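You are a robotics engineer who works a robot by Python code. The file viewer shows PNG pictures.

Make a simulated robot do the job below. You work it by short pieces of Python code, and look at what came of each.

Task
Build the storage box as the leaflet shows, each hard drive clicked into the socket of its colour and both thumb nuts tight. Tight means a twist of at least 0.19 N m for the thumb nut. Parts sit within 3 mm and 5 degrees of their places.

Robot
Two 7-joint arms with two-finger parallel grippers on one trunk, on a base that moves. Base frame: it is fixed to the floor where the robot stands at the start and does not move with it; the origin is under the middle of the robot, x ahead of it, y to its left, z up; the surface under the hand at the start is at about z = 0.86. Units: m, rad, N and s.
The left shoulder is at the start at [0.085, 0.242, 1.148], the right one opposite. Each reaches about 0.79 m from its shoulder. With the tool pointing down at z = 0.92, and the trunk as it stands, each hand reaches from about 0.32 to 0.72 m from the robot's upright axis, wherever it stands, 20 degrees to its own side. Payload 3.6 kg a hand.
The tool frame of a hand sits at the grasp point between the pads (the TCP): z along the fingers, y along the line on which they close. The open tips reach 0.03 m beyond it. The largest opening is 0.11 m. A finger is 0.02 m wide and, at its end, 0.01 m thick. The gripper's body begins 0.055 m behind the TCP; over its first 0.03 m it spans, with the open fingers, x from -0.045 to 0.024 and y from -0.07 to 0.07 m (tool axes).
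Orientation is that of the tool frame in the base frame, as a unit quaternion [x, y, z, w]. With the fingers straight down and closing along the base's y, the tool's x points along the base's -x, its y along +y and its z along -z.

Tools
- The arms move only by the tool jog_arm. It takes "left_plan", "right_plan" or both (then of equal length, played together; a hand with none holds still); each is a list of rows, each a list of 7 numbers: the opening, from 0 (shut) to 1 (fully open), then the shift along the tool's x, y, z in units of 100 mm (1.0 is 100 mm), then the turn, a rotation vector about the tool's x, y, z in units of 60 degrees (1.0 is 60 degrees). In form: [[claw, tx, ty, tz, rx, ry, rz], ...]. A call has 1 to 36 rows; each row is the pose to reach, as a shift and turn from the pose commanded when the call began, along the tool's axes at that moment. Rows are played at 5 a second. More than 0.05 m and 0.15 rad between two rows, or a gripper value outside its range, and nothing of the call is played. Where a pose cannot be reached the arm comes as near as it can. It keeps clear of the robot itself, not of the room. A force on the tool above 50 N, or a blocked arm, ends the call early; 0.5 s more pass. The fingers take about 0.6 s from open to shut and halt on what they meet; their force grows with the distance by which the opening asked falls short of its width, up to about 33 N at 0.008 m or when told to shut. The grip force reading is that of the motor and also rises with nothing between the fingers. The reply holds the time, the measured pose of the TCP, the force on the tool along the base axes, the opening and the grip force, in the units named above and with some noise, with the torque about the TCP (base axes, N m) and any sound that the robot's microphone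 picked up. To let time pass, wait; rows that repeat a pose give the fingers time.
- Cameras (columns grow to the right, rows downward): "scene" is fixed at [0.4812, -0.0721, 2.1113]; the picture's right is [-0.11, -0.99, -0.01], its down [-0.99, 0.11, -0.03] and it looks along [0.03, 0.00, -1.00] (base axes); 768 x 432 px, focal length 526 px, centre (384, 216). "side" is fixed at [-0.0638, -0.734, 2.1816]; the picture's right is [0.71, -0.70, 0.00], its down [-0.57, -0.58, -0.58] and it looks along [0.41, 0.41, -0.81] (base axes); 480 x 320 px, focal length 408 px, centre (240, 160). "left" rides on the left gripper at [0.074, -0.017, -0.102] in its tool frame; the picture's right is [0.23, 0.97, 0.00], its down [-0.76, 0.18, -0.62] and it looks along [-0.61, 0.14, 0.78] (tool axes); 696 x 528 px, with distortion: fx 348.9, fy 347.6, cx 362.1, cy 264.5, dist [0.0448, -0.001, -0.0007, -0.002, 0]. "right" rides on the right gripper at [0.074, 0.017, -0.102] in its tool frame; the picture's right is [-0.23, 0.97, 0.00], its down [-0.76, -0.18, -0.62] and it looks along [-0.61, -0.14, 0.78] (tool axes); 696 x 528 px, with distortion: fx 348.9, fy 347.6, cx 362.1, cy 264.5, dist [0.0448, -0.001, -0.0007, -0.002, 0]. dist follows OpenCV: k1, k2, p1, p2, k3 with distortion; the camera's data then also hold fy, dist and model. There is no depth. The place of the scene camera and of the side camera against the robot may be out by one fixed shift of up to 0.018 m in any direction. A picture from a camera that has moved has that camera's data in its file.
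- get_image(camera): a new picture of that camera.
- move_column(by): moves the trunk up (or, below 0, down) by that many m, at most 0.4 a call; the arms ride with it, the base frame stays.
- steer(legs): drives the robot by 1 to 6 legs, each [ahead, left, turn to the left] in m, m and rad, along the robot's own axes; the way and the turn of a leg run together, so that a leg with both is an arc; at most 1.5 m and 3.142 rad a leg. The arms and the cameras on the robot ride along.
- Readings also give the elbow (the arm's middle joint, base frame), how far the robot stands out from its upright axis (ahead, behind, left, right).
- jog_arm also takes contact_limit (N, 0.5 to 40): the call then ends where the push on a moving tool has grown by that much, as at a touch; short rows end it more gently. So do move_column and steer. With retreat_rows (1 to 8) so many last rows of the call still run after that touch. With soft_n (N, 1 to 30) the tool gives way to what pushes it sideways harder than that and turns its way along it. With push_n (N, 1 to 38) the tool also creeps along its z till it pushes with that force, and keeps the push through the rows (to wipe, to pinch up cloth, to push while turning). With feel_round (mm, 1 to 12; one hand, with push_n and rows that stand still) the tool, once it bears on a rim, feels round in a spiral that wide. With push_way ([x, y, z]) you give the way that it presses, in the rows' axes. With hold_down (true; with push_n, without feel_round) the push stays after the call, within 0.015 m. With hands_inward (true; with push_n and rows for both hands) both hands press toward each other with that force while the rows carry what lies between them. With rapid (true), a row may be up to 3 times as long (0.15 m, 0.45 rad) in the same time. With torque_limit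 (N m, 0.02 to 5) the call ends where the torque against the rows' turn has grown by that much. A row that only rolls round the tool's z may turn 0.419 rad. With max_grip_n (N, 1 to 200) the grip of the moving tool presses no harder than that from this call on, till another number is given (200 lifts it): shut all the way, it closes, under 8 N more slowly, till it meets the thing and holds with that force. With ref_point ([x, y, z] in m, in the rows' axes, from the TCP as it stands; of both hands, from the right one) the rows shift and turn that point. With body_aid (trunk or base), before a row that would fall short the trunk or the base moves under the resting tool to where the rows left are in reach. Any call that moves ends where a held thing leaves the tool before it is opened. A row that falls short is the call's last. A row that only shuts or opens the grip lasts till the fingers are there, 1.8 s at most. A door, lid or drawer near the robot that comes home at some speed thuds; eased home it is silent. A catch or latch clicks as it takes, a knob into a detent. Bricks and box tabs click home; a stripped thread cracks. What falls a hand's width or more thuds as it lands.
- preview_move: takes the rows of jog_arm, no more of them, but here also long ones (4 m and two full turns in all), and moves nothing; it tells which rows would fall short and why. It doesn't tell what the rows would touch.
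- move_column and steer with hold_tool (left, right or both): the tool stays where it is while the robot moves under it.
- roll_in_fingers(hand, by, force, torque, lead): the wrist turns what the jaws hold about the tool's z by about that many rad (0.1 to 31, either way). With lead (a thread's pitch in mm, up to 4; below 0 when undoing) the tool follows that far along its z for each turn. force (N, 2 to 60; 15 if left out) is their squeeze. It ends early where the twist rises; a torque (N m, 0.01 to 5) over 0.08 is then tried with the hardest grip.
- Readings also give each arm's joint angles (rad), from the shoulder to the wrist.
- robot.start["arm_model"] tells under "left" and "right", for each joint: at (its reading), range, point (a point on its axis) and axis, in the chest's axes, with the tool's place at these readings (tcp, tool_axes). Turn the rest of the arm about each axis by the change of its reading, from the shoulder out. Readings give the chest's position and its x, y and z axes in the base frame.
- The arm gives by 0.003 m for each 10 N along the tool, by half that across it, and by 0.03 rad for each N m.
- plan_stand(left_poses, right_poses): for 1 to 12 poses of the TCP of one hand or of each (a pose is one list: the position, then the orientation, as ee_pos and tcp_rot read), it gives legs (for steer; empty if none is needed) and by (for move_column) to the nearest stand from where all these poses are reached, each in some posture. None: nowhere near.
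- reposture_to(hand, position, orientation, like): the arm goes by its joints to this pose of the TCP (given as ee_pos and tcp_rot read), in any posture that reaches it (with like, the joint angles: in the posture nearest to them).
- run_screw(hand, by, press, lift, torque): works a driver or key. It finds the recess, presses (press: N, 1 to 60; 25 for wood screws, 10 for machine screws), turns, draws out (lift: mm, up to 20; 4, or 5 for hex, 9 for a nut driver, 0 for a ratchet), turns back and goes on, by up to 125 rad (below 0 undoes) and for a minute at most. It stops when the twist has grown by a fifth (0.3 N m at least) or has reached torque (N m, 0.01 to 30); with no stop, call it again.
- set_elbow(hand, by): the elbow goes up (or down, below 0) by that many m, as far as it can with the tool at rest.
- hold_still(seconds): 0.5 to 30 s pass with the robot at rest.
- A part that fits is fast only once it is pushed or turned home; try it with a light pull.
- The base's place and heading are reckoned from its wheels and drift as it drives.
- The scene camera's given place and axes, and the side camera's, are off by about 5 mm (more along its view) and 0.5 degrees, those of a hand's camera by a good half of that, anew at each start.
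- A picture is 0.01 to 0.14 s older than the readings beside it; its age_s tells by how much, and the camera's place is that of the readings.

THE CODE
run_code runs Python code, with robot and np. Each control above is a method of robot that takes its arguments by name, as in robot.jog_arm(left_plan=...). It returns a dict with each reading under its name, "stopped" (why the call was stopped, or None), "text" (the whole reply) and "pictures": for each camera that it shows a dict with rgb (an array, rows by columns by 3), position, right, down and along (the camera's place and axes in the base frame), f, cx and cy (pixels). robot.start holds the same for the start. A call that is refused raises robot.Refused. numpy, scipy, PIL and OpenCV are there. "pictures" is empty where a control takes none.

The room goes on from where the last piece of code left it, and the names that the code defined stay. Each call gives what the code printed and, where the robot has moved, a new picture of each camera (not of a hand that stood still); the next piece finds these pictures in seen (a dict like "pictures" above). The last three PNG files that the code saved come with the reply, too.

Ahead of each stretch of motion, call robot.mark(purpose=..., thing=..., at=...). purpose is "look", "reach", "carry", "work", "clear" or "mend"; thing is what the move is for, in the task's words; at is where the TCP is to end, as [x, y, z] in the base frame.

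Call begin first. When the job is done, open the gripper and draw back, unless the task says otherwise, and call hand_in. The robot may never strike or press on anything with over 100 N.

Request:
begin()

```text
The code runs in /workdir/runs/start0.
time_s: 0.0
left_ee_pos: [0.4017, 0.2437, 1.1413]
left_tcp_rot: [0.001, 1.0, 0.0, 0.0]
left_wrist_force: [-0.3, -0.3, -1.1]
left_moment: [0.0, -0.04, -0.02]
left_width: 0.1099
left_gripper_force: 0.0
left_joint angles: [2.327, 0.967, -1.628, 2.037, 2.857, -2.243, 1.918]
left_elbow: [0.2558, 0.4807, 1.2554]
right_ee_pos: [0.4106, -0.0286, 1.1912]
right_tcp_rot: [0.0, 1.0, 0.001, -0.001]
right_wrist_force: [0.6, -0.1, 0.4]
right_moment: [0.02, -0.02, 0.0]
right_width: 0.1099
right_gripper_force: 0.1
right_joint angles: [2.443, 0.286, -1.656, 1.632, -1.576, 2.021, -2.471]
right_elbow: [0.3206, -0.3037, 1.3418]
trunk travel left (down, up): [-0.264, 0.499]
robot x, y, heading: [-0.0009, 0.0038, -0.002]
stands out: [0.469, 0.27, 0.547, 0.361]
chest position: [0.0665, 0.0, 1.1517]
chest axes: [[0.9833, 0.0, -0.1818], [0.0, 1.0, -0.0001], [0.1818, 0.0001, 0.9833]]
at 0 s; pictures: scene, right, left, side
```

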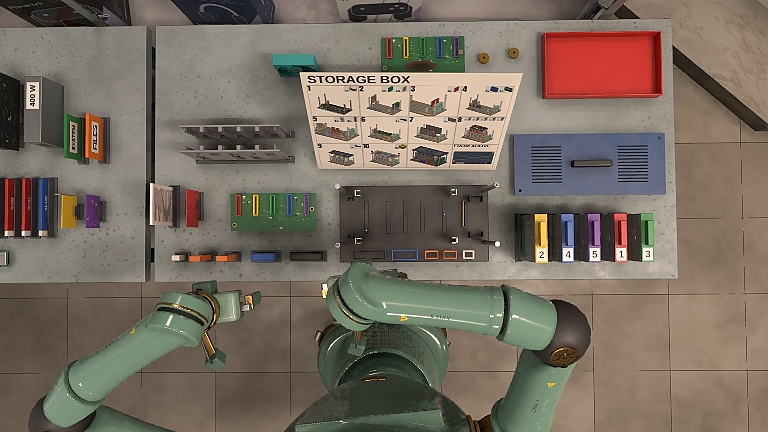

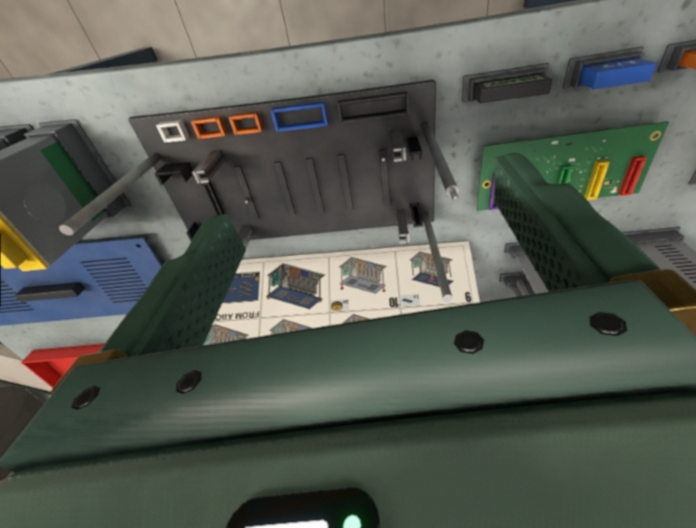

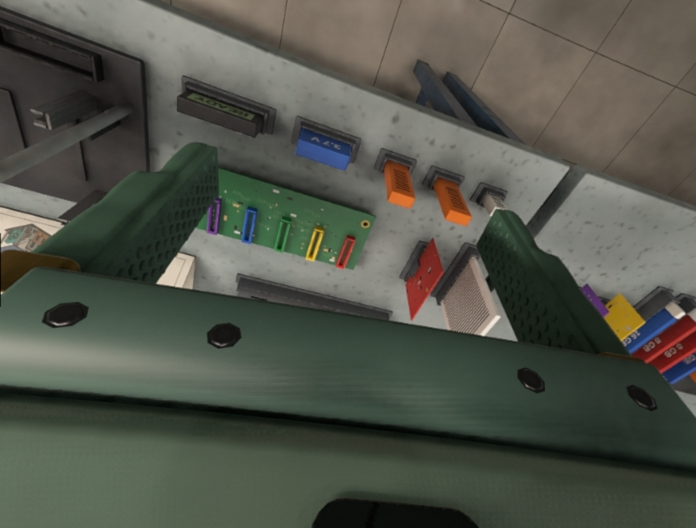

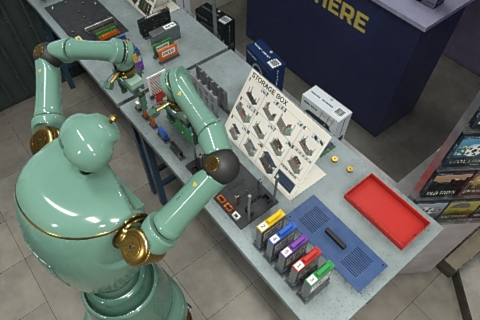

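```python
from PIL import Image
import cv2, os, json
print(os.getcwd())
print(robot.start.keys())
P=robot.start['pictures']
for k,v in P.items():
    print(k,{a:(b if a!='rgb' else b.shape) for a,b in v.items()})
print(robot.start['arm_model'])
def crop(img,x0,y0,x1,y1,s,name):
    c=img[y0:y1,x0:x1]
    c=cv2.resize(c,None,fx=s,fy=s,interpolation=cv2.INTER_CUBIC)
    Image.fromarray(c).save(name)
crop(P['scene']['rgb'],290,60,540,180,6,'a.png')
crop(P['scene']['rgb'],140,110,420,280,5,'b.png')
crop(P['scene']['rgb'],320,120,690,280,4,'c.png')
```

```text
/workdir/runs/start0
dict_keys(['stopped', 'text', 'time_s', 'left_ee_pos', 'left_tcp_rot', 'left_wrist_force', 'left_moment', 'left_width', 'left_gripper_force', 'left_joint angles', 'left_elbow', 'right_ee_pos', 'right_tcp_rot', 'right_wrist_force', 'right_moment', 'right_width', 'right_gripper_force', 'right_joint angles', 'right_elbow', 'trunk travel left (down, up)', 'robot x, y, heading', 'stands out', 'chest position', 'chest axes', 'pictures', 'arm_model'])
scene {'position': array([ 0.4812, -0.0721,  2.1113]), 'right': array([-0.1055, -0.9944, -0.0066]), 'down': array([-0.9938,  0.1056, -0.0341]), 'along': array([ 0.0346,  0.0029, -0.9994]), 'f': 525.9, 'cx': 384.0, 'cy': 216.0, 'age_s': 0.09, 'rgb': (432, 768, 3)}
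right {'position': array([ 0.337 , -0.0117,  1.2945]), 'right': array([ 2.277e-01,  9.738e-01, -3.000e-04]), 'down': array([ 0.7622, -0.178 ,  0.6224]), 'along': array([ 0.606 , -0.142 , -0.7827]), 'f': 348.9, 'cx': 362.1, 'cy': 264.5, 'fy': 347.6, 'dist': array([ 0.0448, -0.001 , -0.0007, -0.002 ,  0.    ]), 'model': 'radial', 'age_s': 0.029, 'rgb': (528, 696, 3)}
left {'position': array([0.3271, 0.2266, 1.241 ]), 'right': array([-2.285e-01,  9.736e-01,  1.000e-04]), 'down': array([0.7613, 0.1786, 0.6234]), 'along': array([ 0.6068,  0.1425, -0.7819]), 'f': 348.9, 'cx': 362.1, 'cy': 264.5, 'fy': 347.6, 'dist': array([ 0.0448, -0.001 , -0.0007, -0.002 ,  0.    ]), 'model': 'radial', 'age_s': 0.024, 'rgb': (528, 696, 3)}
side {'position': array([-0.0638, -0.734 ,  2.1816]), 'right': array([ 0.7098, -0.7044,  0.    ]), 'down': array([-0.574 , -0.5783, -0.5797]), 'along': array([ 0.4084,  0.4115, -0.8148]), 'f': 408.4, 'cx': 240.0, 'cy': 160.0, 'age_s': 0.09, 'rgb': (320, 480, 3)}
{'left': {'at': [2.32635, 0.96604, -1.62822, 2.03628, 2.85728, -2.24205, 1.91847], 'range': [[-1.15192, 2.96706], [-0.40143, 2.56563], [-2.56563, 2.56563], [0.03491, 2.51327], [-2.86234, 2.86234], [-2.86234, 2.86234], [-3.00197, 3.00197]], 'point': [[0.0193, 0.1735, 0.0002], [0.0193, 0.2416, 0.0002], [0.058, 0.3186, 0.0367], [0.1669, 0.4817, 0.1371], [0.2214, 0.4149, 0.181], [0.2965, 0.2433, 0.238], [0.3065, 0.2433, 0.1839]], 'axis': [[0.0, -1.0, -0.0001], [-0.6861, -0.0001, 0.7275], [-0.4136, -0.8226, -0.3901], [0.6506, 0.0327, -0.7587], [-0.3835, 0.8765, -0.2911], [-0.8918, 0.2945, 0.3435], [-0.1821, 0.0001, 0.9833]], 'slides': [False, False, False, False, False, False, False], 'tcp': [0.3311, 0.2433, 0.0511], 'tool_axes': [[-0.9833, -0.0008, -0.1821], [-0.0008, 1.0, -0.0003], [0.1821, -0.0001, -0.9833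]]}, 'right': {'at': [2.44433, 0.28623, -1.65544, 1.63223, -1.57603, 2.02161, -2.47174], 'range': [[-1.15192, 2.96706], [-0.40143, 2.56563], [-2.56563, 2.56563], [0.03491, 2.51327], [-2.86234, 2.86234], [-2.86234, 2.86234], [-3.00197, 3.00197]], 'point': [[0.0193, -0.1738, 0.0002], [0.0193, -0.2418, 0.0002], [0.077, -0.2683, 0.069], [0.2186, -0.3021, 0.2344], [0.256, -0.2191, 0.2668], [0.2966, -0.0289, 0.2896], [0.3066, -0.0289, 0.2355]], 'axis': [[0.0, -1.0, -0.0001], [0.7669, 0.0001, -0.6417], [0.6156, -0.2825, 0.7357], [-0.7489, 0.081, 0.6577], [0.2072, 0.9714, 0.1163], [-0.4381, 0.6789, -0.5892], [0.1813, 0.0002, -0.9834]], 'slides': [False, False, False, False, False, False, False], 'tcp': [0.331, -0.0288, 0.1027], 'tool_axes': [[-0.9834, -0.0001, -0.1813], [-0.0002, 1.0, 0.0002], [0.1813, 0.0002, -0.9834]]}}
at 0 s; pictures: a.png, b.png, c.png
```

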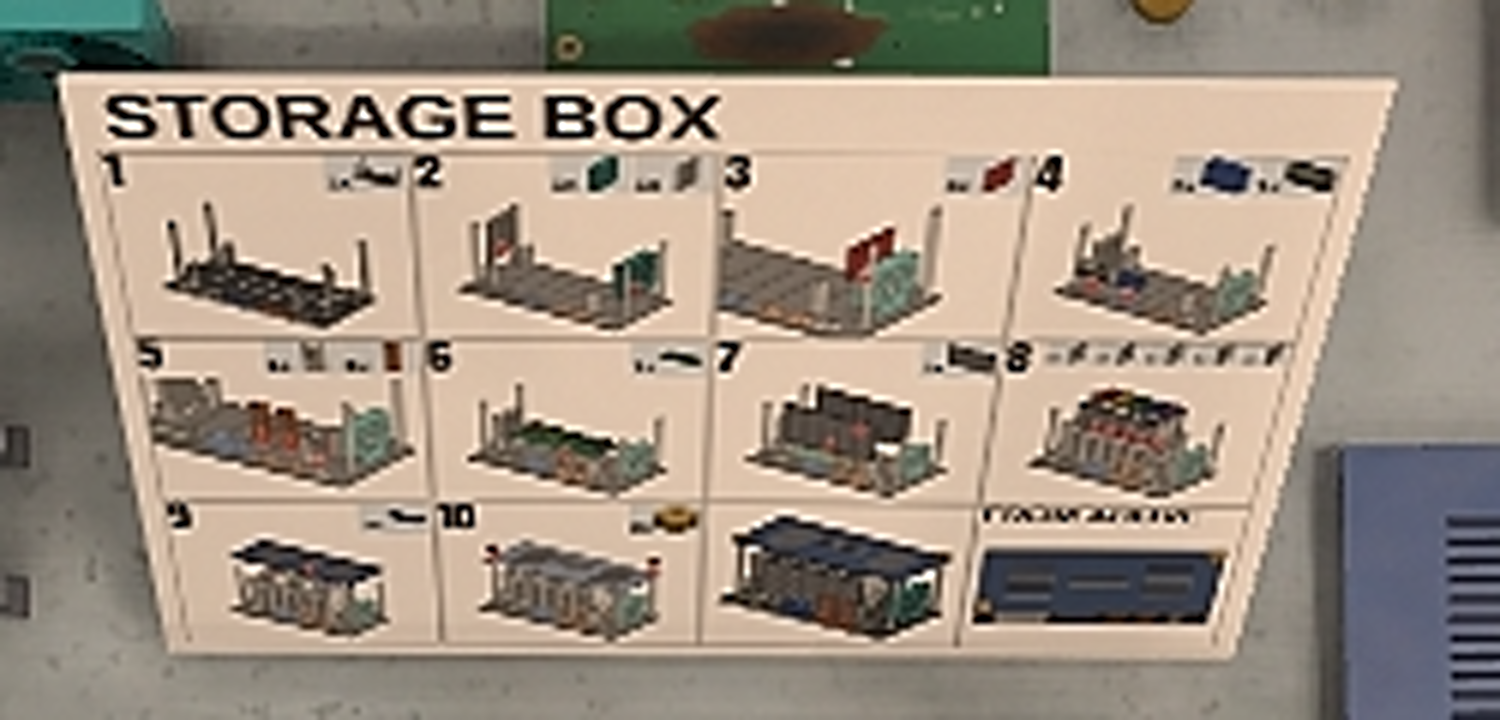

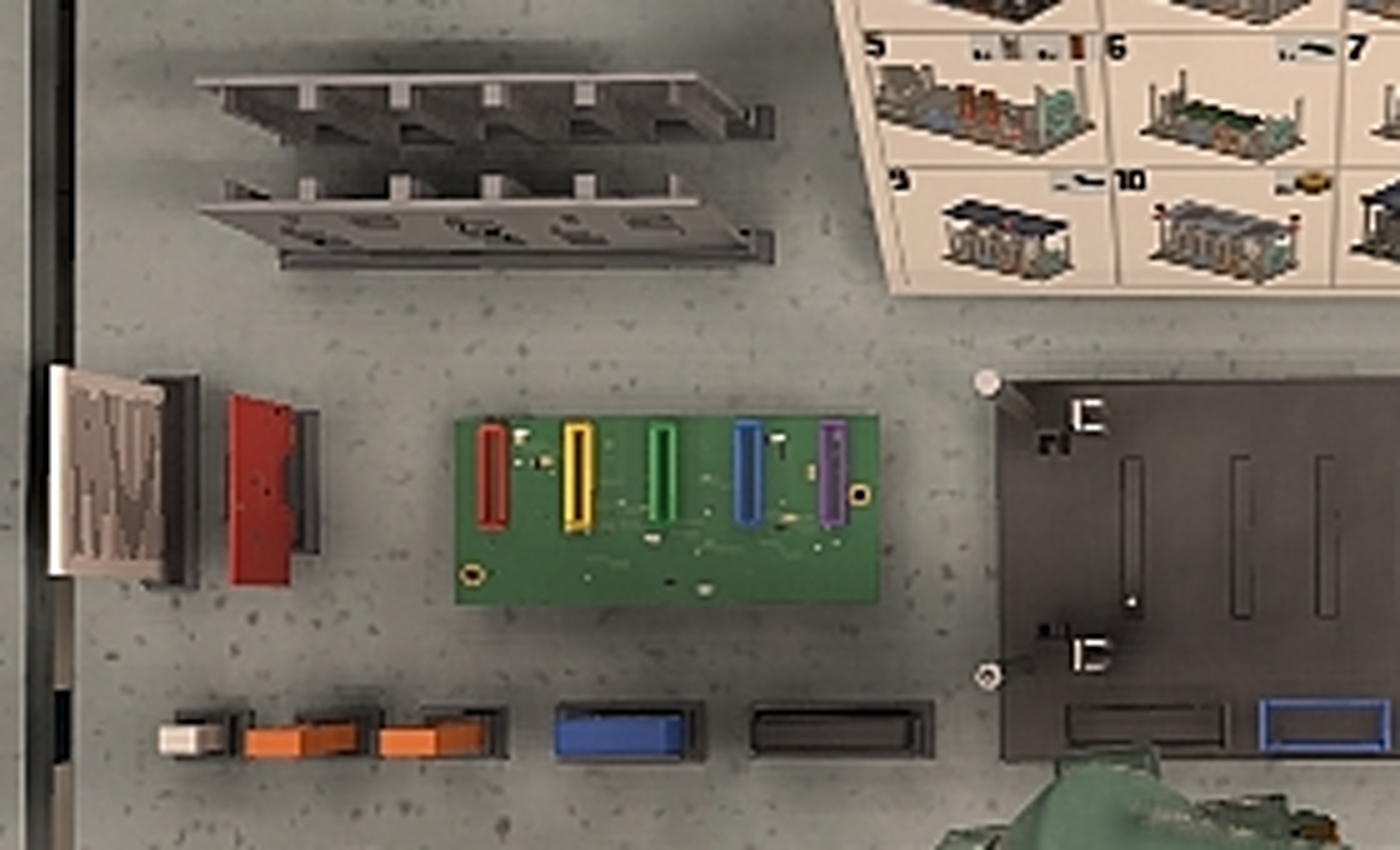

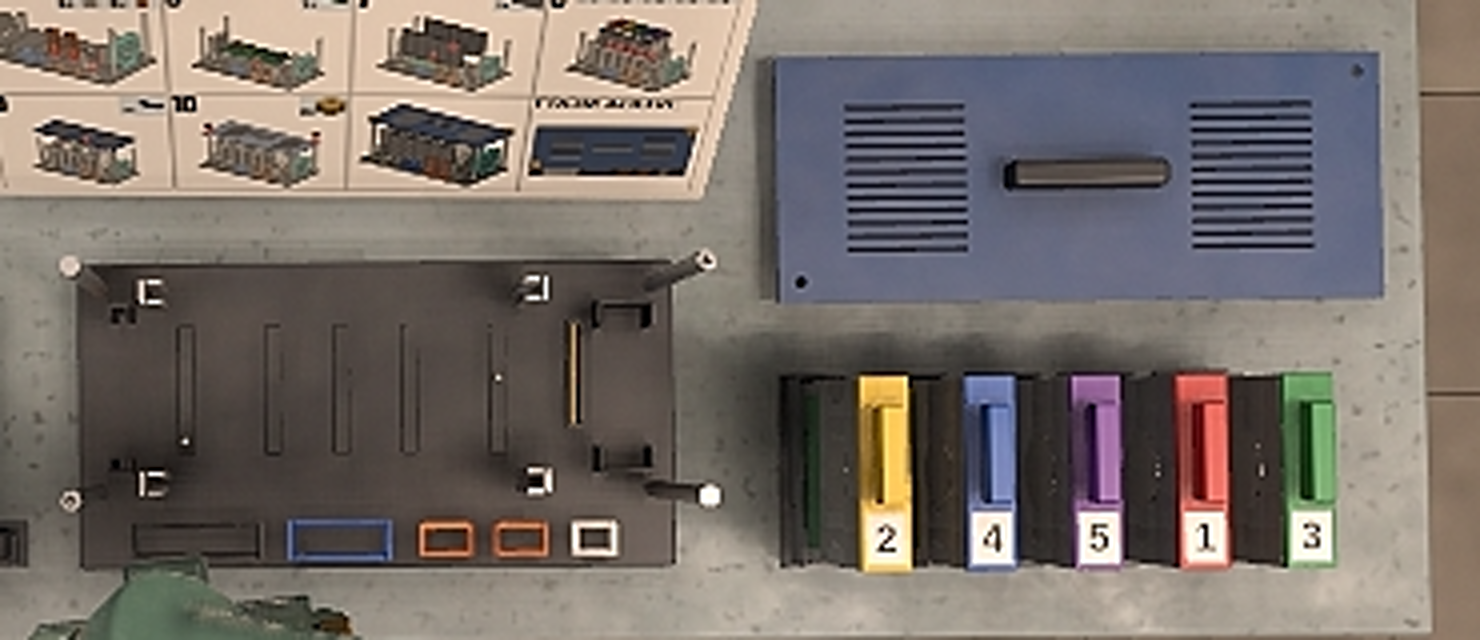

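```python
def getavg(cam,n=6):
    acc=None
    for i in range(n):
        r=robot.get_image(camera=cam)
        p=r['pictures'][cam]
        acc=p['rgb'].astype(np.float32) if acc is None else acc+p['rgb']
    q=dict(p); q['rgb']=np.clip(acc/n,0,255).astype(np.uint8); q['rgbf']=acc/n
    return q
S0=getavg('scene',8); D0=getavg('side',8); R0=getavg('right',6); L0=getavg('left',6)
crop(S0['rgb'],250,10,540,100,5,'a.png')
crop(D0['rgb'],200,50,360,210,7,'b.png')
crop(D0['rgb'],170,150,400,320,6,'c.png')
print(robot.get_image(camera='side')['text'])
```

```text
taken
at 0 s; pictures: a.png, b.png, c.png
```

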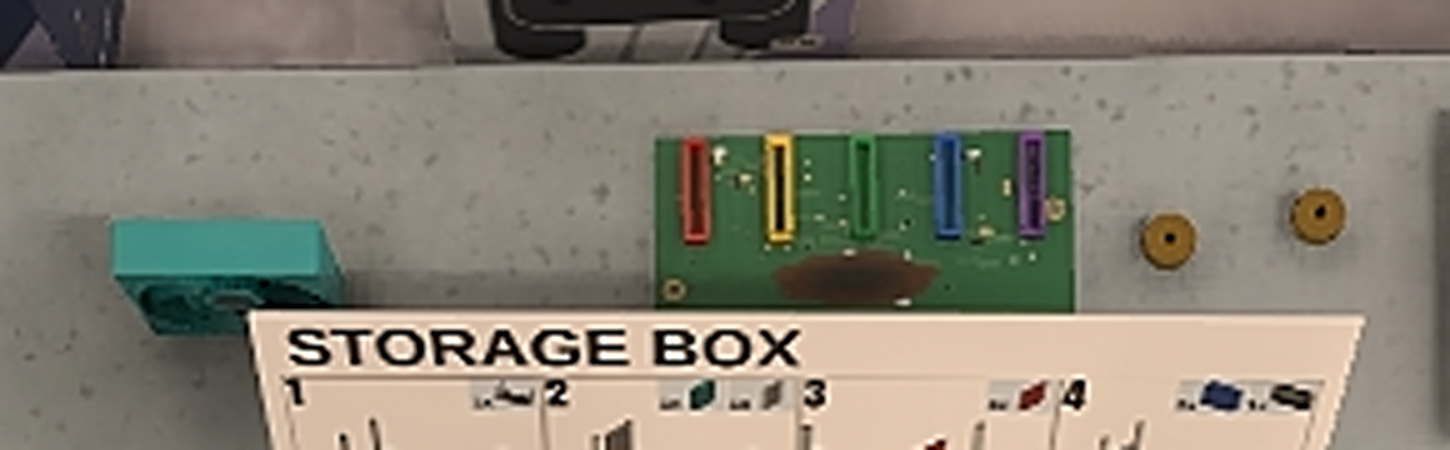

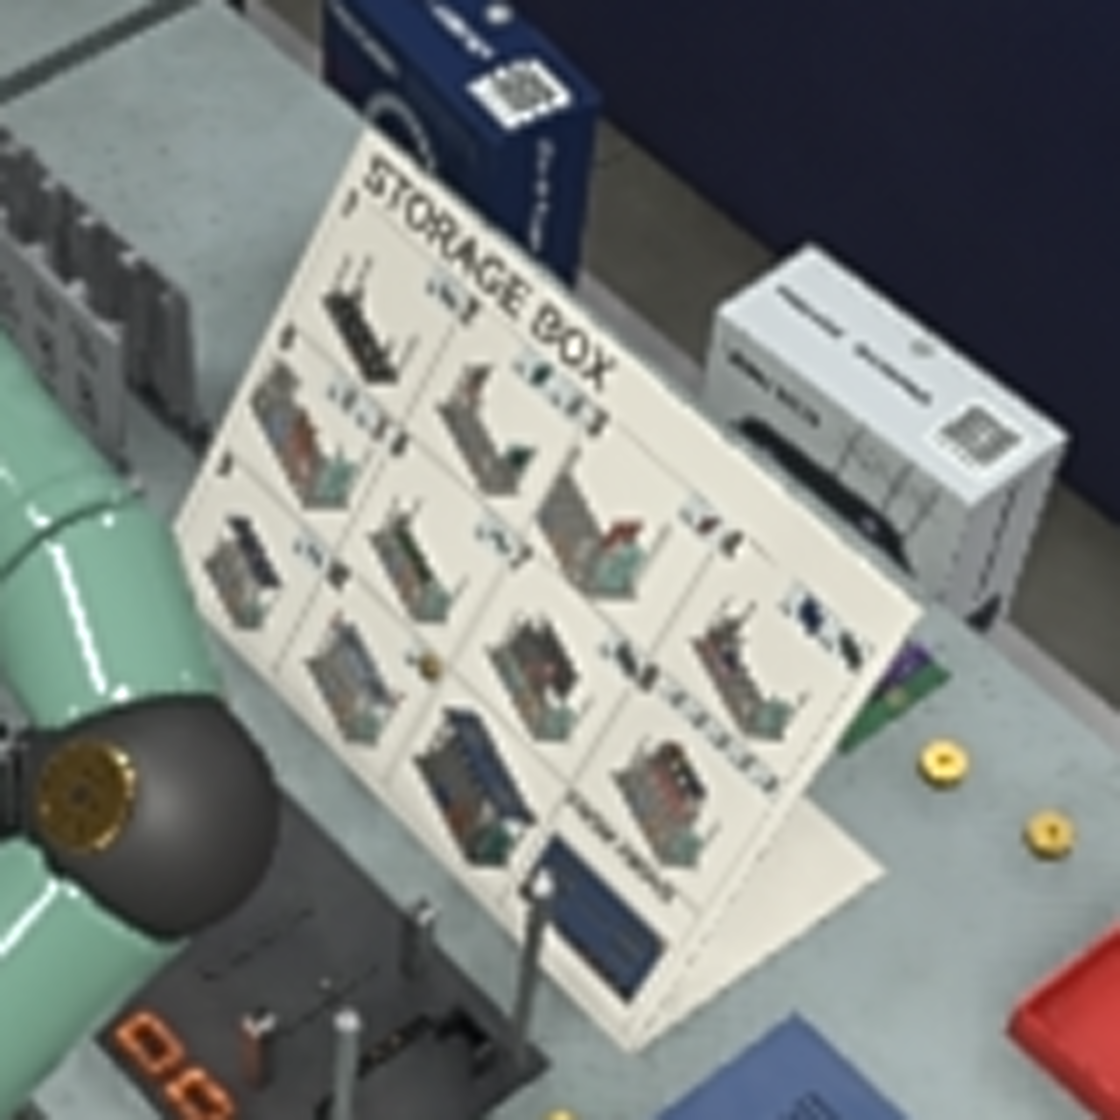

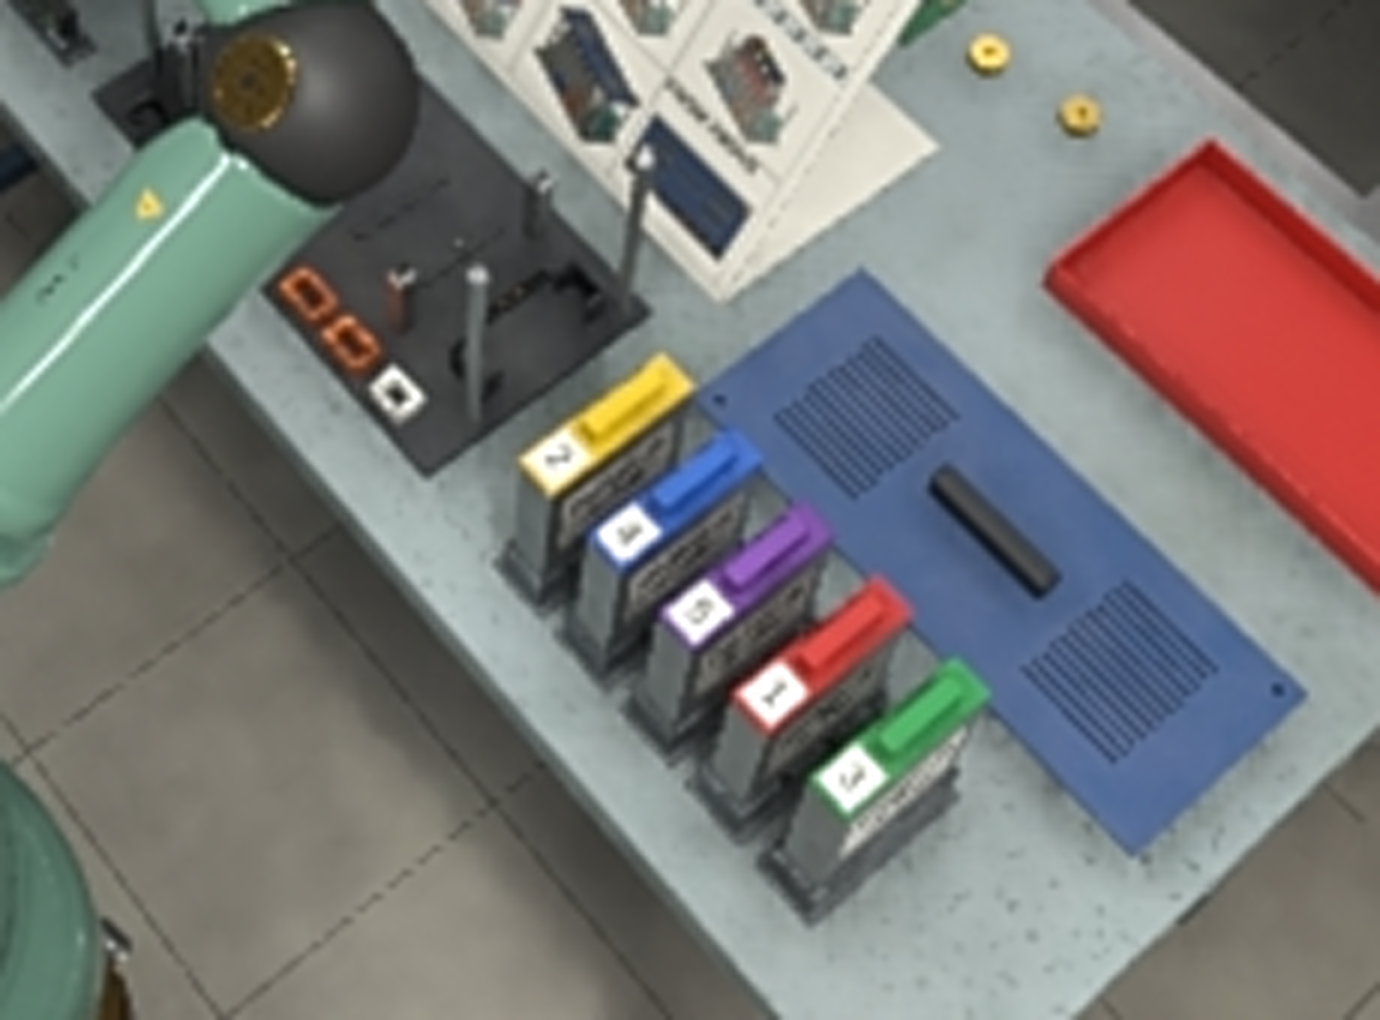

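```python
crop(R0['rgb'],40,60,480,350,3.4,'a.png')
crop(L0['rgb'],140,50,540,350,3.7,'b.png')
crop(R0['rgb'],440,30,696,310,4.5,'c.png')
```

```text
at 0 s; pictures: a.png, b.png, c.png
```

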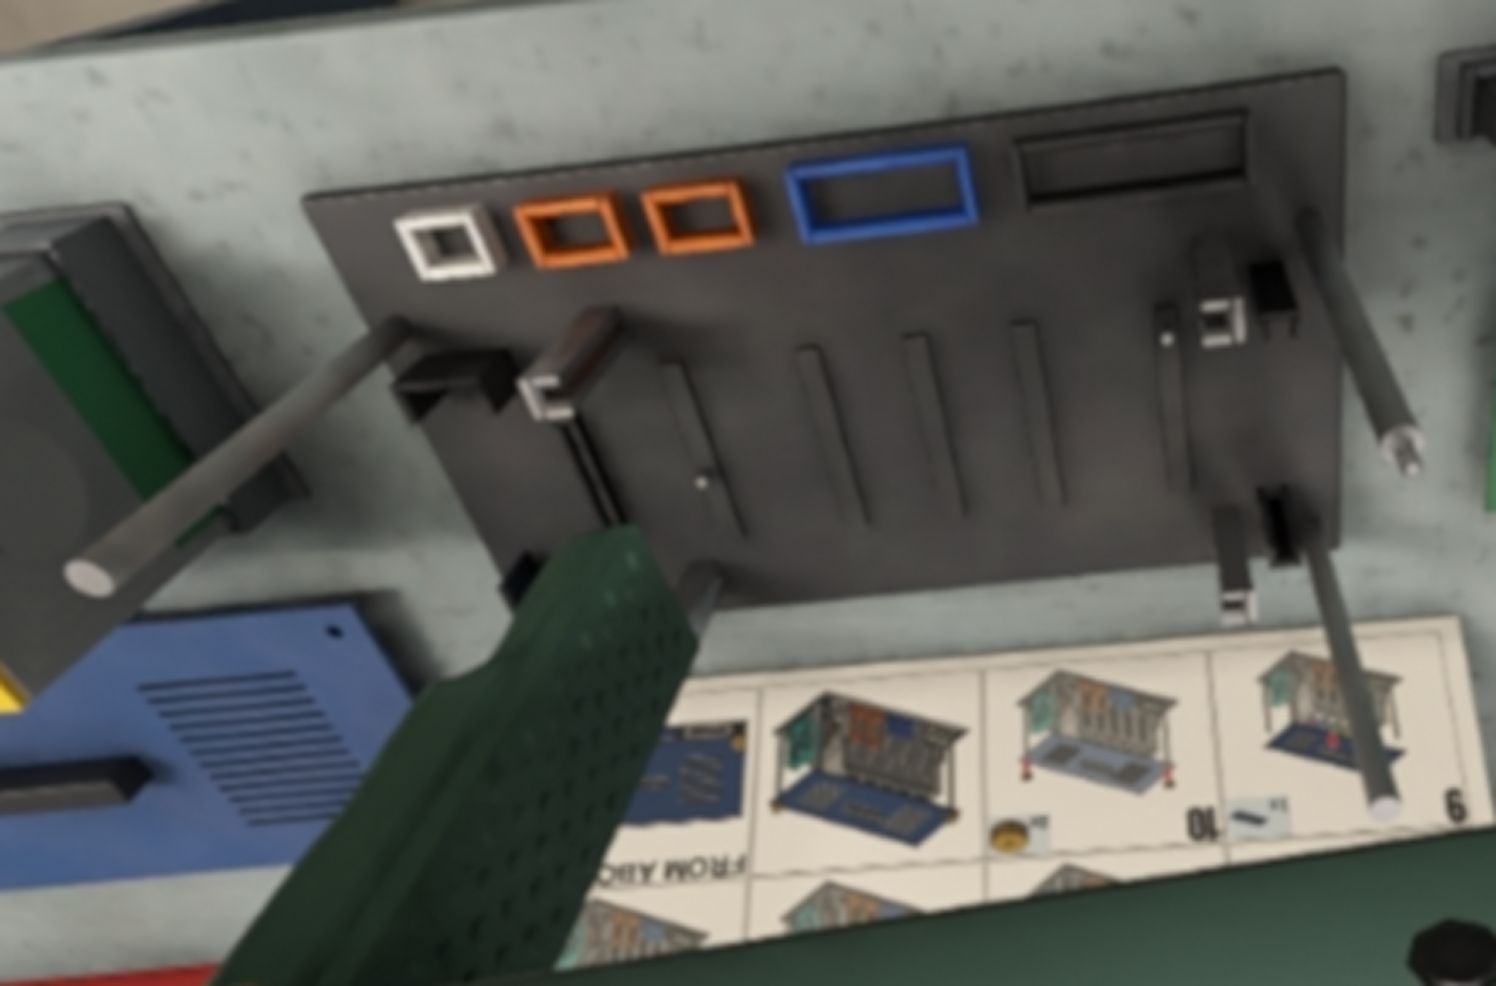

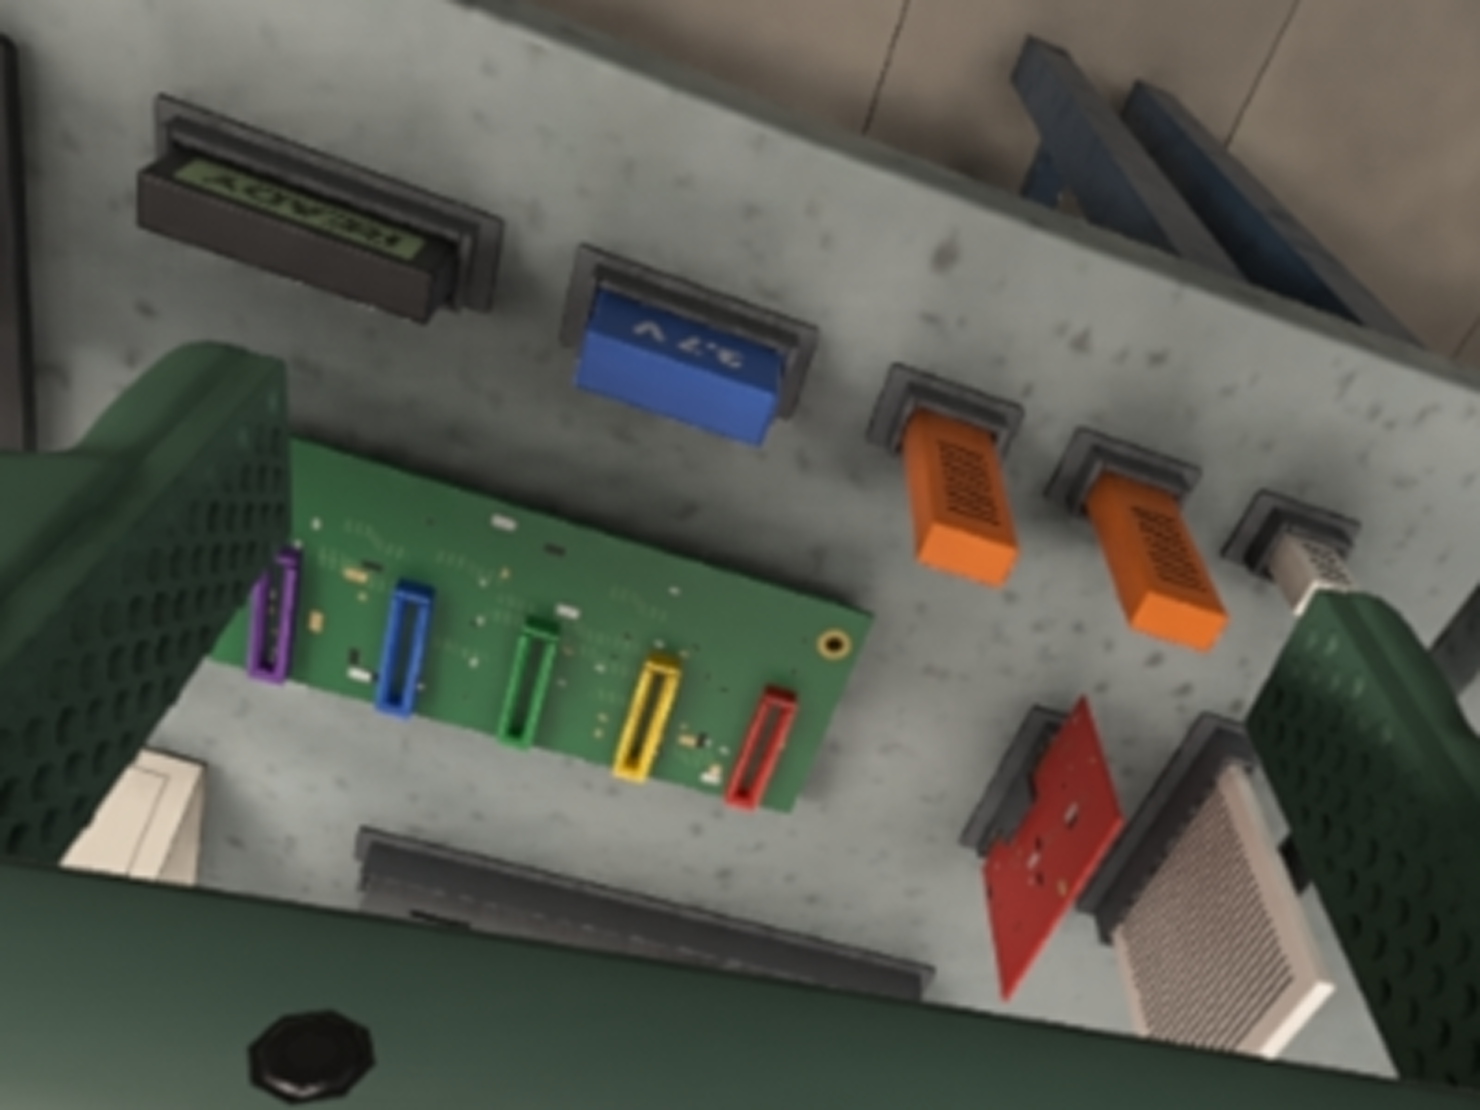

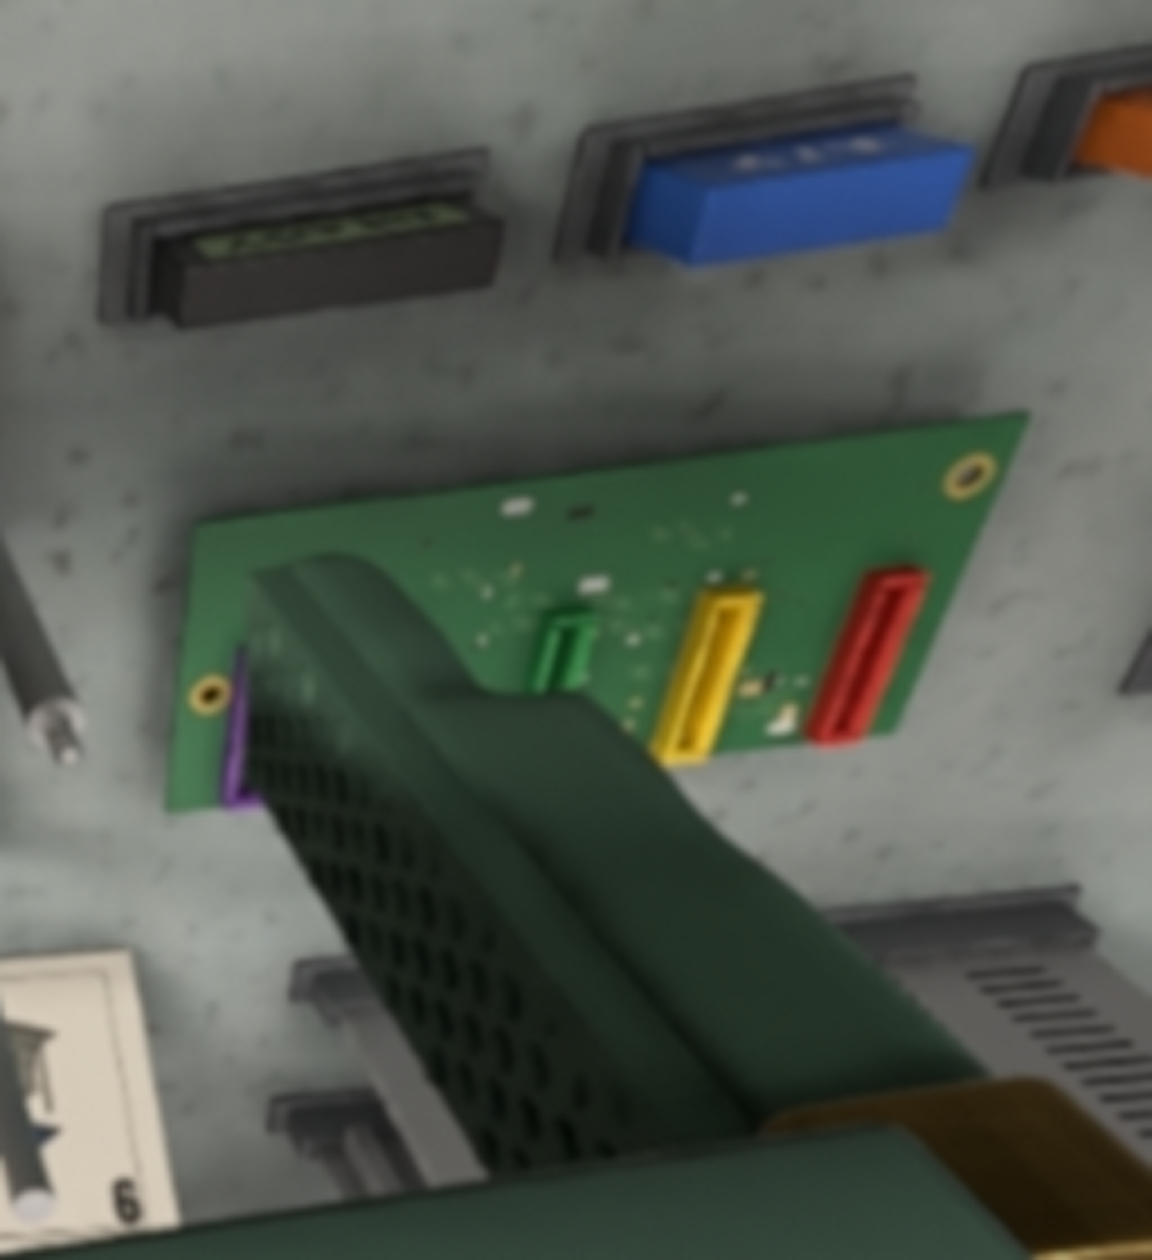

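```python
from scipy.spatial.transform import Rotation as Rot
from scipy.optimize import least_squares
np.set_printoptions(precision=4,suppress=True,linewidth=160)
def camR(p):
    M=np.stack([p['right'],p['down'],p['along']],1).astype(float)
    u,s,vt=np.linalg.svd(M); return u@vt
def Kd(p):
    K=np.array([[p['f'],0,p['cx']],[0,p.get('fy',p['f']),p['cy']],[0,0,1.]])
    return K,np.array(p.get('dist',np.zeros(5)),float)
def proj(p,X):
    X=np.atleast_2d(np.array(X,float)); K,d=Kd(p)
    Xc=(X-p['position'])@camR(p)
    uv,_=cv2.projectPoints(Xc.reshape(-1,1,3),np.zeros(3),np.zeros(3),K,d)
    return uv.reshape(-1,2)
def ray(p,uv):
    K,d=Kd(p)
    n=cv2.undistortPointsIter(np.array(uv,float).reshape(-1,1,2),K,d,None,None,(3,50,1e-9)).reshape(-1,2)
    v=np.c_[n,np.ones(len(n))]@camR(p).T
    return v/np.linalg.norm(v,axis=1,keepdims=True)
def onz(p,uv,z):
    v=ray(p,uv); t=(z-p['position'][2])/v[:,2]
    r=p['position']+v*t[:,None]
    return r[0] if len(r)==1 else r
def tri(obs):
    A=np.zeros((3,3));b=np.zeros(3)
    for p,uv in obs:
        v=ray(p,uv)[0]; M=np.eye(3)-np.outer(v,v); A+=M; b+=M@p['position']
    X=np.linalg.solve(A,b)
    return X,[np.round(proj(p,X)[0]-uv,1) for p,uv in obs]
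def uc(x0,y0,s,u,v): # crop coords -> pixel
    return np.array([x0+(u+0.5)/s-0.5,y0+(v+0.5)/s-0.5])
# scene c.png (320,120,4); right a.png (40,60,3.4); side c.png (170,150,6)
sc=lambda u,v:uc(320,120,4,u,v); rc=lambda u,v:uc(40,60,3.4,u,v); dc=lambda u,v:uc(170,150,6,u,v)
pts={'FRcorner':[(S0,sc(677,565)),(R0,rc(304,198)),(D0,dc(428,474))],
'FLcorner':[(S0,sc(81,568)),(R0,rc(1342,70))],
'BLcorner':[(S0,sc(78,264)),(R0,rc(1339,548))],
'FRpost':[(S0,sc(709,494)),(R0,rc(90,578)),(D0,dc(477,273))],
'BLpost':[(S0,sc(69,265)),(R0,rc(1385,806))],
'FLstud':[(S0,sc(70,499)),(R0,rc(1411,468))],
'white':[(S0,sc(594,538)),(R0,rc(444,246)),(D0,dc(397,394))],
'pinR':[(S0,sc(498,377)),(R0,rc(702,482)),(D0,dc(461,242))],
'pinL':[(S0,sc(185,441)),(R0,rc(1167,339))],
}
for k,o in pts.items(): print(k,*tri(o))
```

```text
FRcorner [ 0.391  -0.2932  0.8804] [array([-3.1,  1.5]), array([-4.4, -3.7]), array([ 2.6, -0.4])]
FLcorner [0.4292 0.0435 0.8923] [array([ 0.3, -0.1]), array([ 0.6, -0.2])]
BLcorner [0.6061 0.0277 0.8786] [array([ 0.5, -0.1]), array([ 0.8, -0.1])]
FRpost [ 0.4356 -0.2839  1.0468] [array([-2.7,  2.2]), array([-3.9, -2.9]), array([ 2.6, -0.6])]
BLpost [0.5893 0.0176 1.0446] [array([ 1.1, -0.1]), array([ 2.4, -0.3])]
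FLstud [0.4713 0.0285 1.061 ] [array([ 0.7, -0.2]), array([ 2. , -0.5])]
white [ 0.4111 -0.2474  0.8944] [array([-1.9,  2. ]), array([-2.1, -4.2]), array([ 2.7, -0.9])]
pinR [ 0.5084 -0.2021  0.8994] [array([-1.8,  2.3]), array([-1. , -1.7]), array([ 2.2, -0.7])]
pinL [ 0.4957 -0.0239  0.8998] [array([0.1, 0. ]), array([ 0.2, -0. ])]
at 0 s; pictures: none, as the robot has not moved
```

```python
for cam in ['left','right']:
    for i in range(5):
        r=robot.get_image(camera=cam); p=r['pictures'][cam]
        print(cam,p['position'],p['along'],p['right'],p['age_s'])
print(r.keys())
print([m for m in dir(robot) if not m.startswith('_')])
```

```text
left [0.3271 0.2266 1.241 ] [ 0.6068  0.1425 -0.7819] [-0.2285  0.9736  0.0001] 0.024
left [0.3271 0.2266 1.241 ] [ 0.6068  0.1425 -0.7819] [-0.2285  0.9736  0.0001] 0.024
left [0.3271 0.2266 1.241 ] [ 0.6068  0.1425 -0.7819] [-0.2285  0.9736  0.0001] 0.024
left [0.3271 0.2266 1.241 ] [ 0.6068  0.1425 -0.7819] [-0.2285  0.9736  0.0001] 0.024
left [0.3271 0.2266 1.241 ] [ 0.6068  0.1425 -0.7819] [-0.2285  0.9736  0.0001] 0.024
right [ 0.337  -0.0117  1.2945] [ 0.606  -0.142  -0.7827] [ 0.2277  0.9738 -0.0003] 0.029
right [ 0.337  -0.0117  1.2945] [ 0.606  -0.142  -0.7827] [ 0.2277  0.9738 -0.0003] 0.029
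right [ 0.337  -0.0117  1.2945] [ 0.606  -0.142  -0.7827] [ 0.2277  0.9738 -0.0003] 0.029
right [ 0.337  -0.0117  1.2945] [ 0.606  -0.142  -0.7827] [ 0.2277  0.9738 -0.0003] 0.029
right [ 0.337  -0.0117  1.2945] [ 0.606  -0.142  -0.7827] [ 0.2277  0.9738 -0.0003] 0.029
dict_keys(['stopped', 'text', 'taken', 'pictures'])
['Refused', 'start']
at 0 s; pictures: none, as the robot has not moved
```

```python
lb=lambda u,v:uc(140,50,3.7,u,v); rcc=lambda u,v:uc(440,30,4.5,u,v); sb=lambda u,v:uc(140,110,5,u,v)
pts2={'holeL':[(L0,lb(834,644)),(R0,rcc(969,476)),(S0,sb(472,574))],
'boardFL':[(L0,lb(873,613)),(R0,rcc(1030,411)),(S0,sb(456,604))],
'boardBL':[(L0,lb(791,812)),(R0,rcc(897,733)),(S0,sb(455,419))],
'battBL':[(L0,lb(762,443)),(R0,rcc(945,229)),(S0,sb(556,716))],
'battBR':[(L0,lb(575,386)),(R0,rcc(692,266)),(S0,sb(668,716))],
'dispBL':[(L0,lb(427,322)),(R0,rcc(492,285)),(S0,sb(752,715))],
'dispBR':[(L0,lb(138,222)),(R0,rcc(182,329)),(S0,sb(910,715))],
'redsock':[(L0,lb(760,751)),(R0,rcc(869,658)),(S0,sb(491,476))],
'yelsock':[(L0,lb(646,722)),(R0,rcc(707,679)),(S0,sb(577,476))],
}
for k,o in pts2.items():
    X,e=tri(o[:2]); print(k,X,e,'scene resid',proj(S0,X)[0]-o[2][1], onz(S0,o[2][1],X[2])-X)
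```

```text
holeL [0.5477 0.282  0.8796] [array([-0.1,  1.9]), array([-0.5, -2. ])] scene resid [ 0.4486 -2.7486] [-0.0063  0.0017  0.    ]
boardFL [0.5339 0.2915 0.8793] [array([-0.2,  2.2]), array([-0.5, -2.3])] scene resid [ 0.1835 -2.4533] [-0.0057  0.001   0.    ]
boardBL [0.6219 0.2838 0.8785] [array([-0. ,  1.9]), array([-0.7, -1.8])] scene resid [ 0.2055 -2.9935] [-0.007   0.0012  0.    ]
battBL [0.4752 0.2439 0.9046] [array([-0.3,  3. ]), array([-0.3, -3.2])] scene resid [-0.0355 -1.721 ] [-0.0039  0.0003 -0.    ]
battBR [0.4697 0.1928 0.9062] [array([-0.1,  2.3]), array([-0.3, -2.3])] scene resid [-0.1809 -1.6487] [-0.0038 -0.      0.    ]
dispBL [0.4645 0.1533 0.9007] [array([-0. ,  2.6]), array([-0.3, -2.5])] scene resid [ 0.7881 -1.0721] [-0.0023  0.0021  0.    ]
dispBR [0.4564 0.0852 0.9023] [array([0.2, 3. ]), array([-0.4, -2.5])] scene resid [-1.1066 -0.678 ] [-0.0018 -0.0024 -0.    ]
redsock [0.5916 0.2664 0.8855] [array([-0.1,  1.6]), array([-0.6, -1.6])] scene resid [ 0.7456 -2.5746] [-0.0058  0.0023  0.    ]
yelsock [0.5883 0.2265 0.8853] [array([-0. ,  1.4]), array([-0.5, -1.4])] scene resid [ 0.6609 -2.95  ] [-0.0067  0.0022 -0.    ]
at 0 s; pictures: none, as the robot has not moved
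```

```python
def Rdown(yaw):  # tool pointing down, yaw about base z
    return Rot.from_euler('z',yaw)*Rot.from_quat([0,1,0,0])
def pose(p,R): return [float(x) for x in list(p)+list(R.as_quat())]
yaw0=np.radians(-5.4)
for nm,uv,z in [('fan',(294,59),0.94),('nut1',(483,58),0.87),('nut2',(513,53),0.87),('filter',(152,204),0.97),('card',(186,208),0.93),('wallB',(229,126),0.97),('wallF',(229,151),0.97),('d2',(541,233),0.98),('d3',(649,233),0.98),('lid',(591,163),0.89),('leafTL',(299,73),1.08),('leafTR',(523,73),1.08),('leafBL',(318,168),0.86),('leafBR',(496,169),0.86),('edgeL',(156,282),0.86),('edgeR',(677,278),0.86)]:
    print(nm,onz(S0,uv,z))
print('leafTR',tri([(S0,uc(290,60,6,1397,80)),(D0,uc(200,50,7,921,608))]))
print('leafTL',tri([(S0,uc(290,60,6,58,74)),(D0,uc(200,50,7,372,124))]))
print('leafBR',tri([(S0,uc(290,60,6,1232,657)),(D0,uc(200,50,7,632,1051))]))
print('nut1',tri([(S0,uc(250,10,5,1169,239)),(D0,uc(200,50,7,944,761))]))
for yw in [0,90,-90]:
    r=robot.plan_stand(left_poses=[pose([0.89,0.07,0.94],Rdown(yaw0+np.radians(yw)))]); print(yw,r['text'])
r=robot.plan_stand(right_poses=[pose([0.87,-0.38,0.89],Rdown(yaw0))]); print(r['text'])
r=robot.plan_stand(left_poses=[pose([0.49,-0.27,0.94],Rdown(yaw0))]); print(r['text'])
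```

```text
fan [0.8953 0.0957 0.94  ]
nut1 [ 0.8739 -0.3428  0.87  ]
nut2 [ 0.8782 -0.4152  0.87  ]
filter [0.6002 0.4313 0.97  ]
card [0.5872 0.3733 0.93  ]
wallB [0.7526 0.2478 0.97  ]
wallF [0.6978 0.253  0.97  ]
d2 [ 0.4485 -0.4     0.98  ]
d3 [ 0.4241 -0.6297  0.98  ]
lid [ 0.5952 -0.5603  0.89  ]
leafTL [0.8168 0.0686 1.08  ]
leafTR [ 0.7692 -0.3722  1.08  ]
leafBL [0.6554 0.0763 0.86  ]
leafBR [ 0.6078 -0.3459  0.86  ]
edgeL [0.4257 0.4871 0.86  ]
edgeR [ 0.3056 -0.7414  0.86  ]
leafTR (array([ 0.7486, -0.351 ,  1.1331]), [array([-2.1,  3.4]), array([ 2.1, -0.7])])
leafTL (array([0.7982, 0.0623, 1.135 ]), [array([-0.9,  1.5]), array([ 0.9, -0.2])])
leafBR (array([ 0.6003, -0.3348,  0.8773]), [array([-1.7,  2.7]), array([ 2. , -0.4])])
nut1 (array([ 0.8643, -0.3361,  0.8819]), [array([-1.9,  3.2]), array([ 2.1, -0.7])])
0 legs: [[0.225, 0.0, 0.0], [0.0, 0.0, -0.524]]
by: 0.0
90 legs: [[0.225, 0.0, 0.0], [0.0, 0.0, -0.524]]
by: 0.0
-90 legs: [[0.225, 0.0, 0.0], [0.0, 0.0, -0.524]]
by: 0.0
legs: [[0.225, -0.075, 0.0], [0.0, 0.0, 0.524]]
by: 0.0
legs: [[0.15, -0.15, 0.0]]
by: 0.0
at 0 s; pictures: scene, side
```

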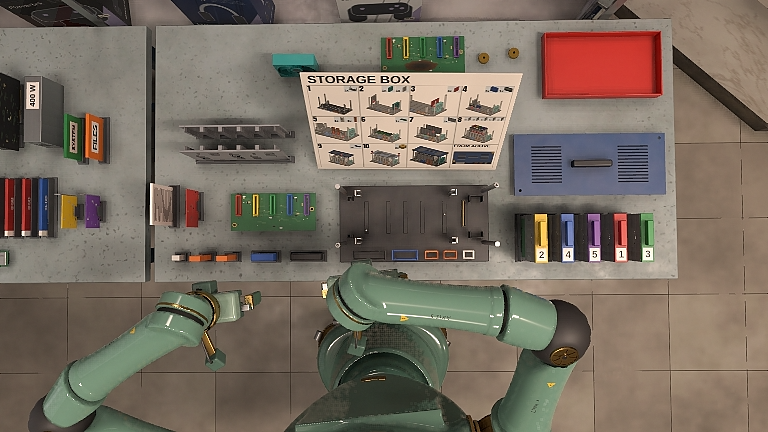

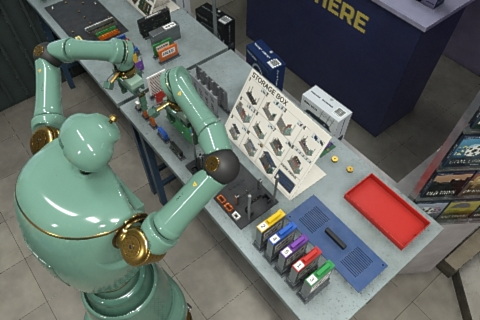

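```python
crop(S0['rgb'],140,250,420,400,5,'a.png')
crop(D0['rgb'],20,20,240,200,6,'b.png')
crop(S0['rgb'],0,0,300,290,4,'c.png')
print(proj(S0,[robot.start['left_ee_pos'],L0['position'],robot.start['right_ee_pos'],R0['position']]))
print(proj(D0,[robot.start['left_ee_pos'],L0['position'],robot.start['right_ee_pos'],R0['position']]))
```

```text
[[221.3388 295.0517]
 [216.8322 346.289 ]
 [366.9328 276.853 ]
 [358.409  331.0587]]
[[138.3845  94.9083]
 [116.61    87.4853]
 [189.3295 126.4425]
 [162.6062 113.9426]]
at 0 s; pictures: a.png, b.png, c.png
```

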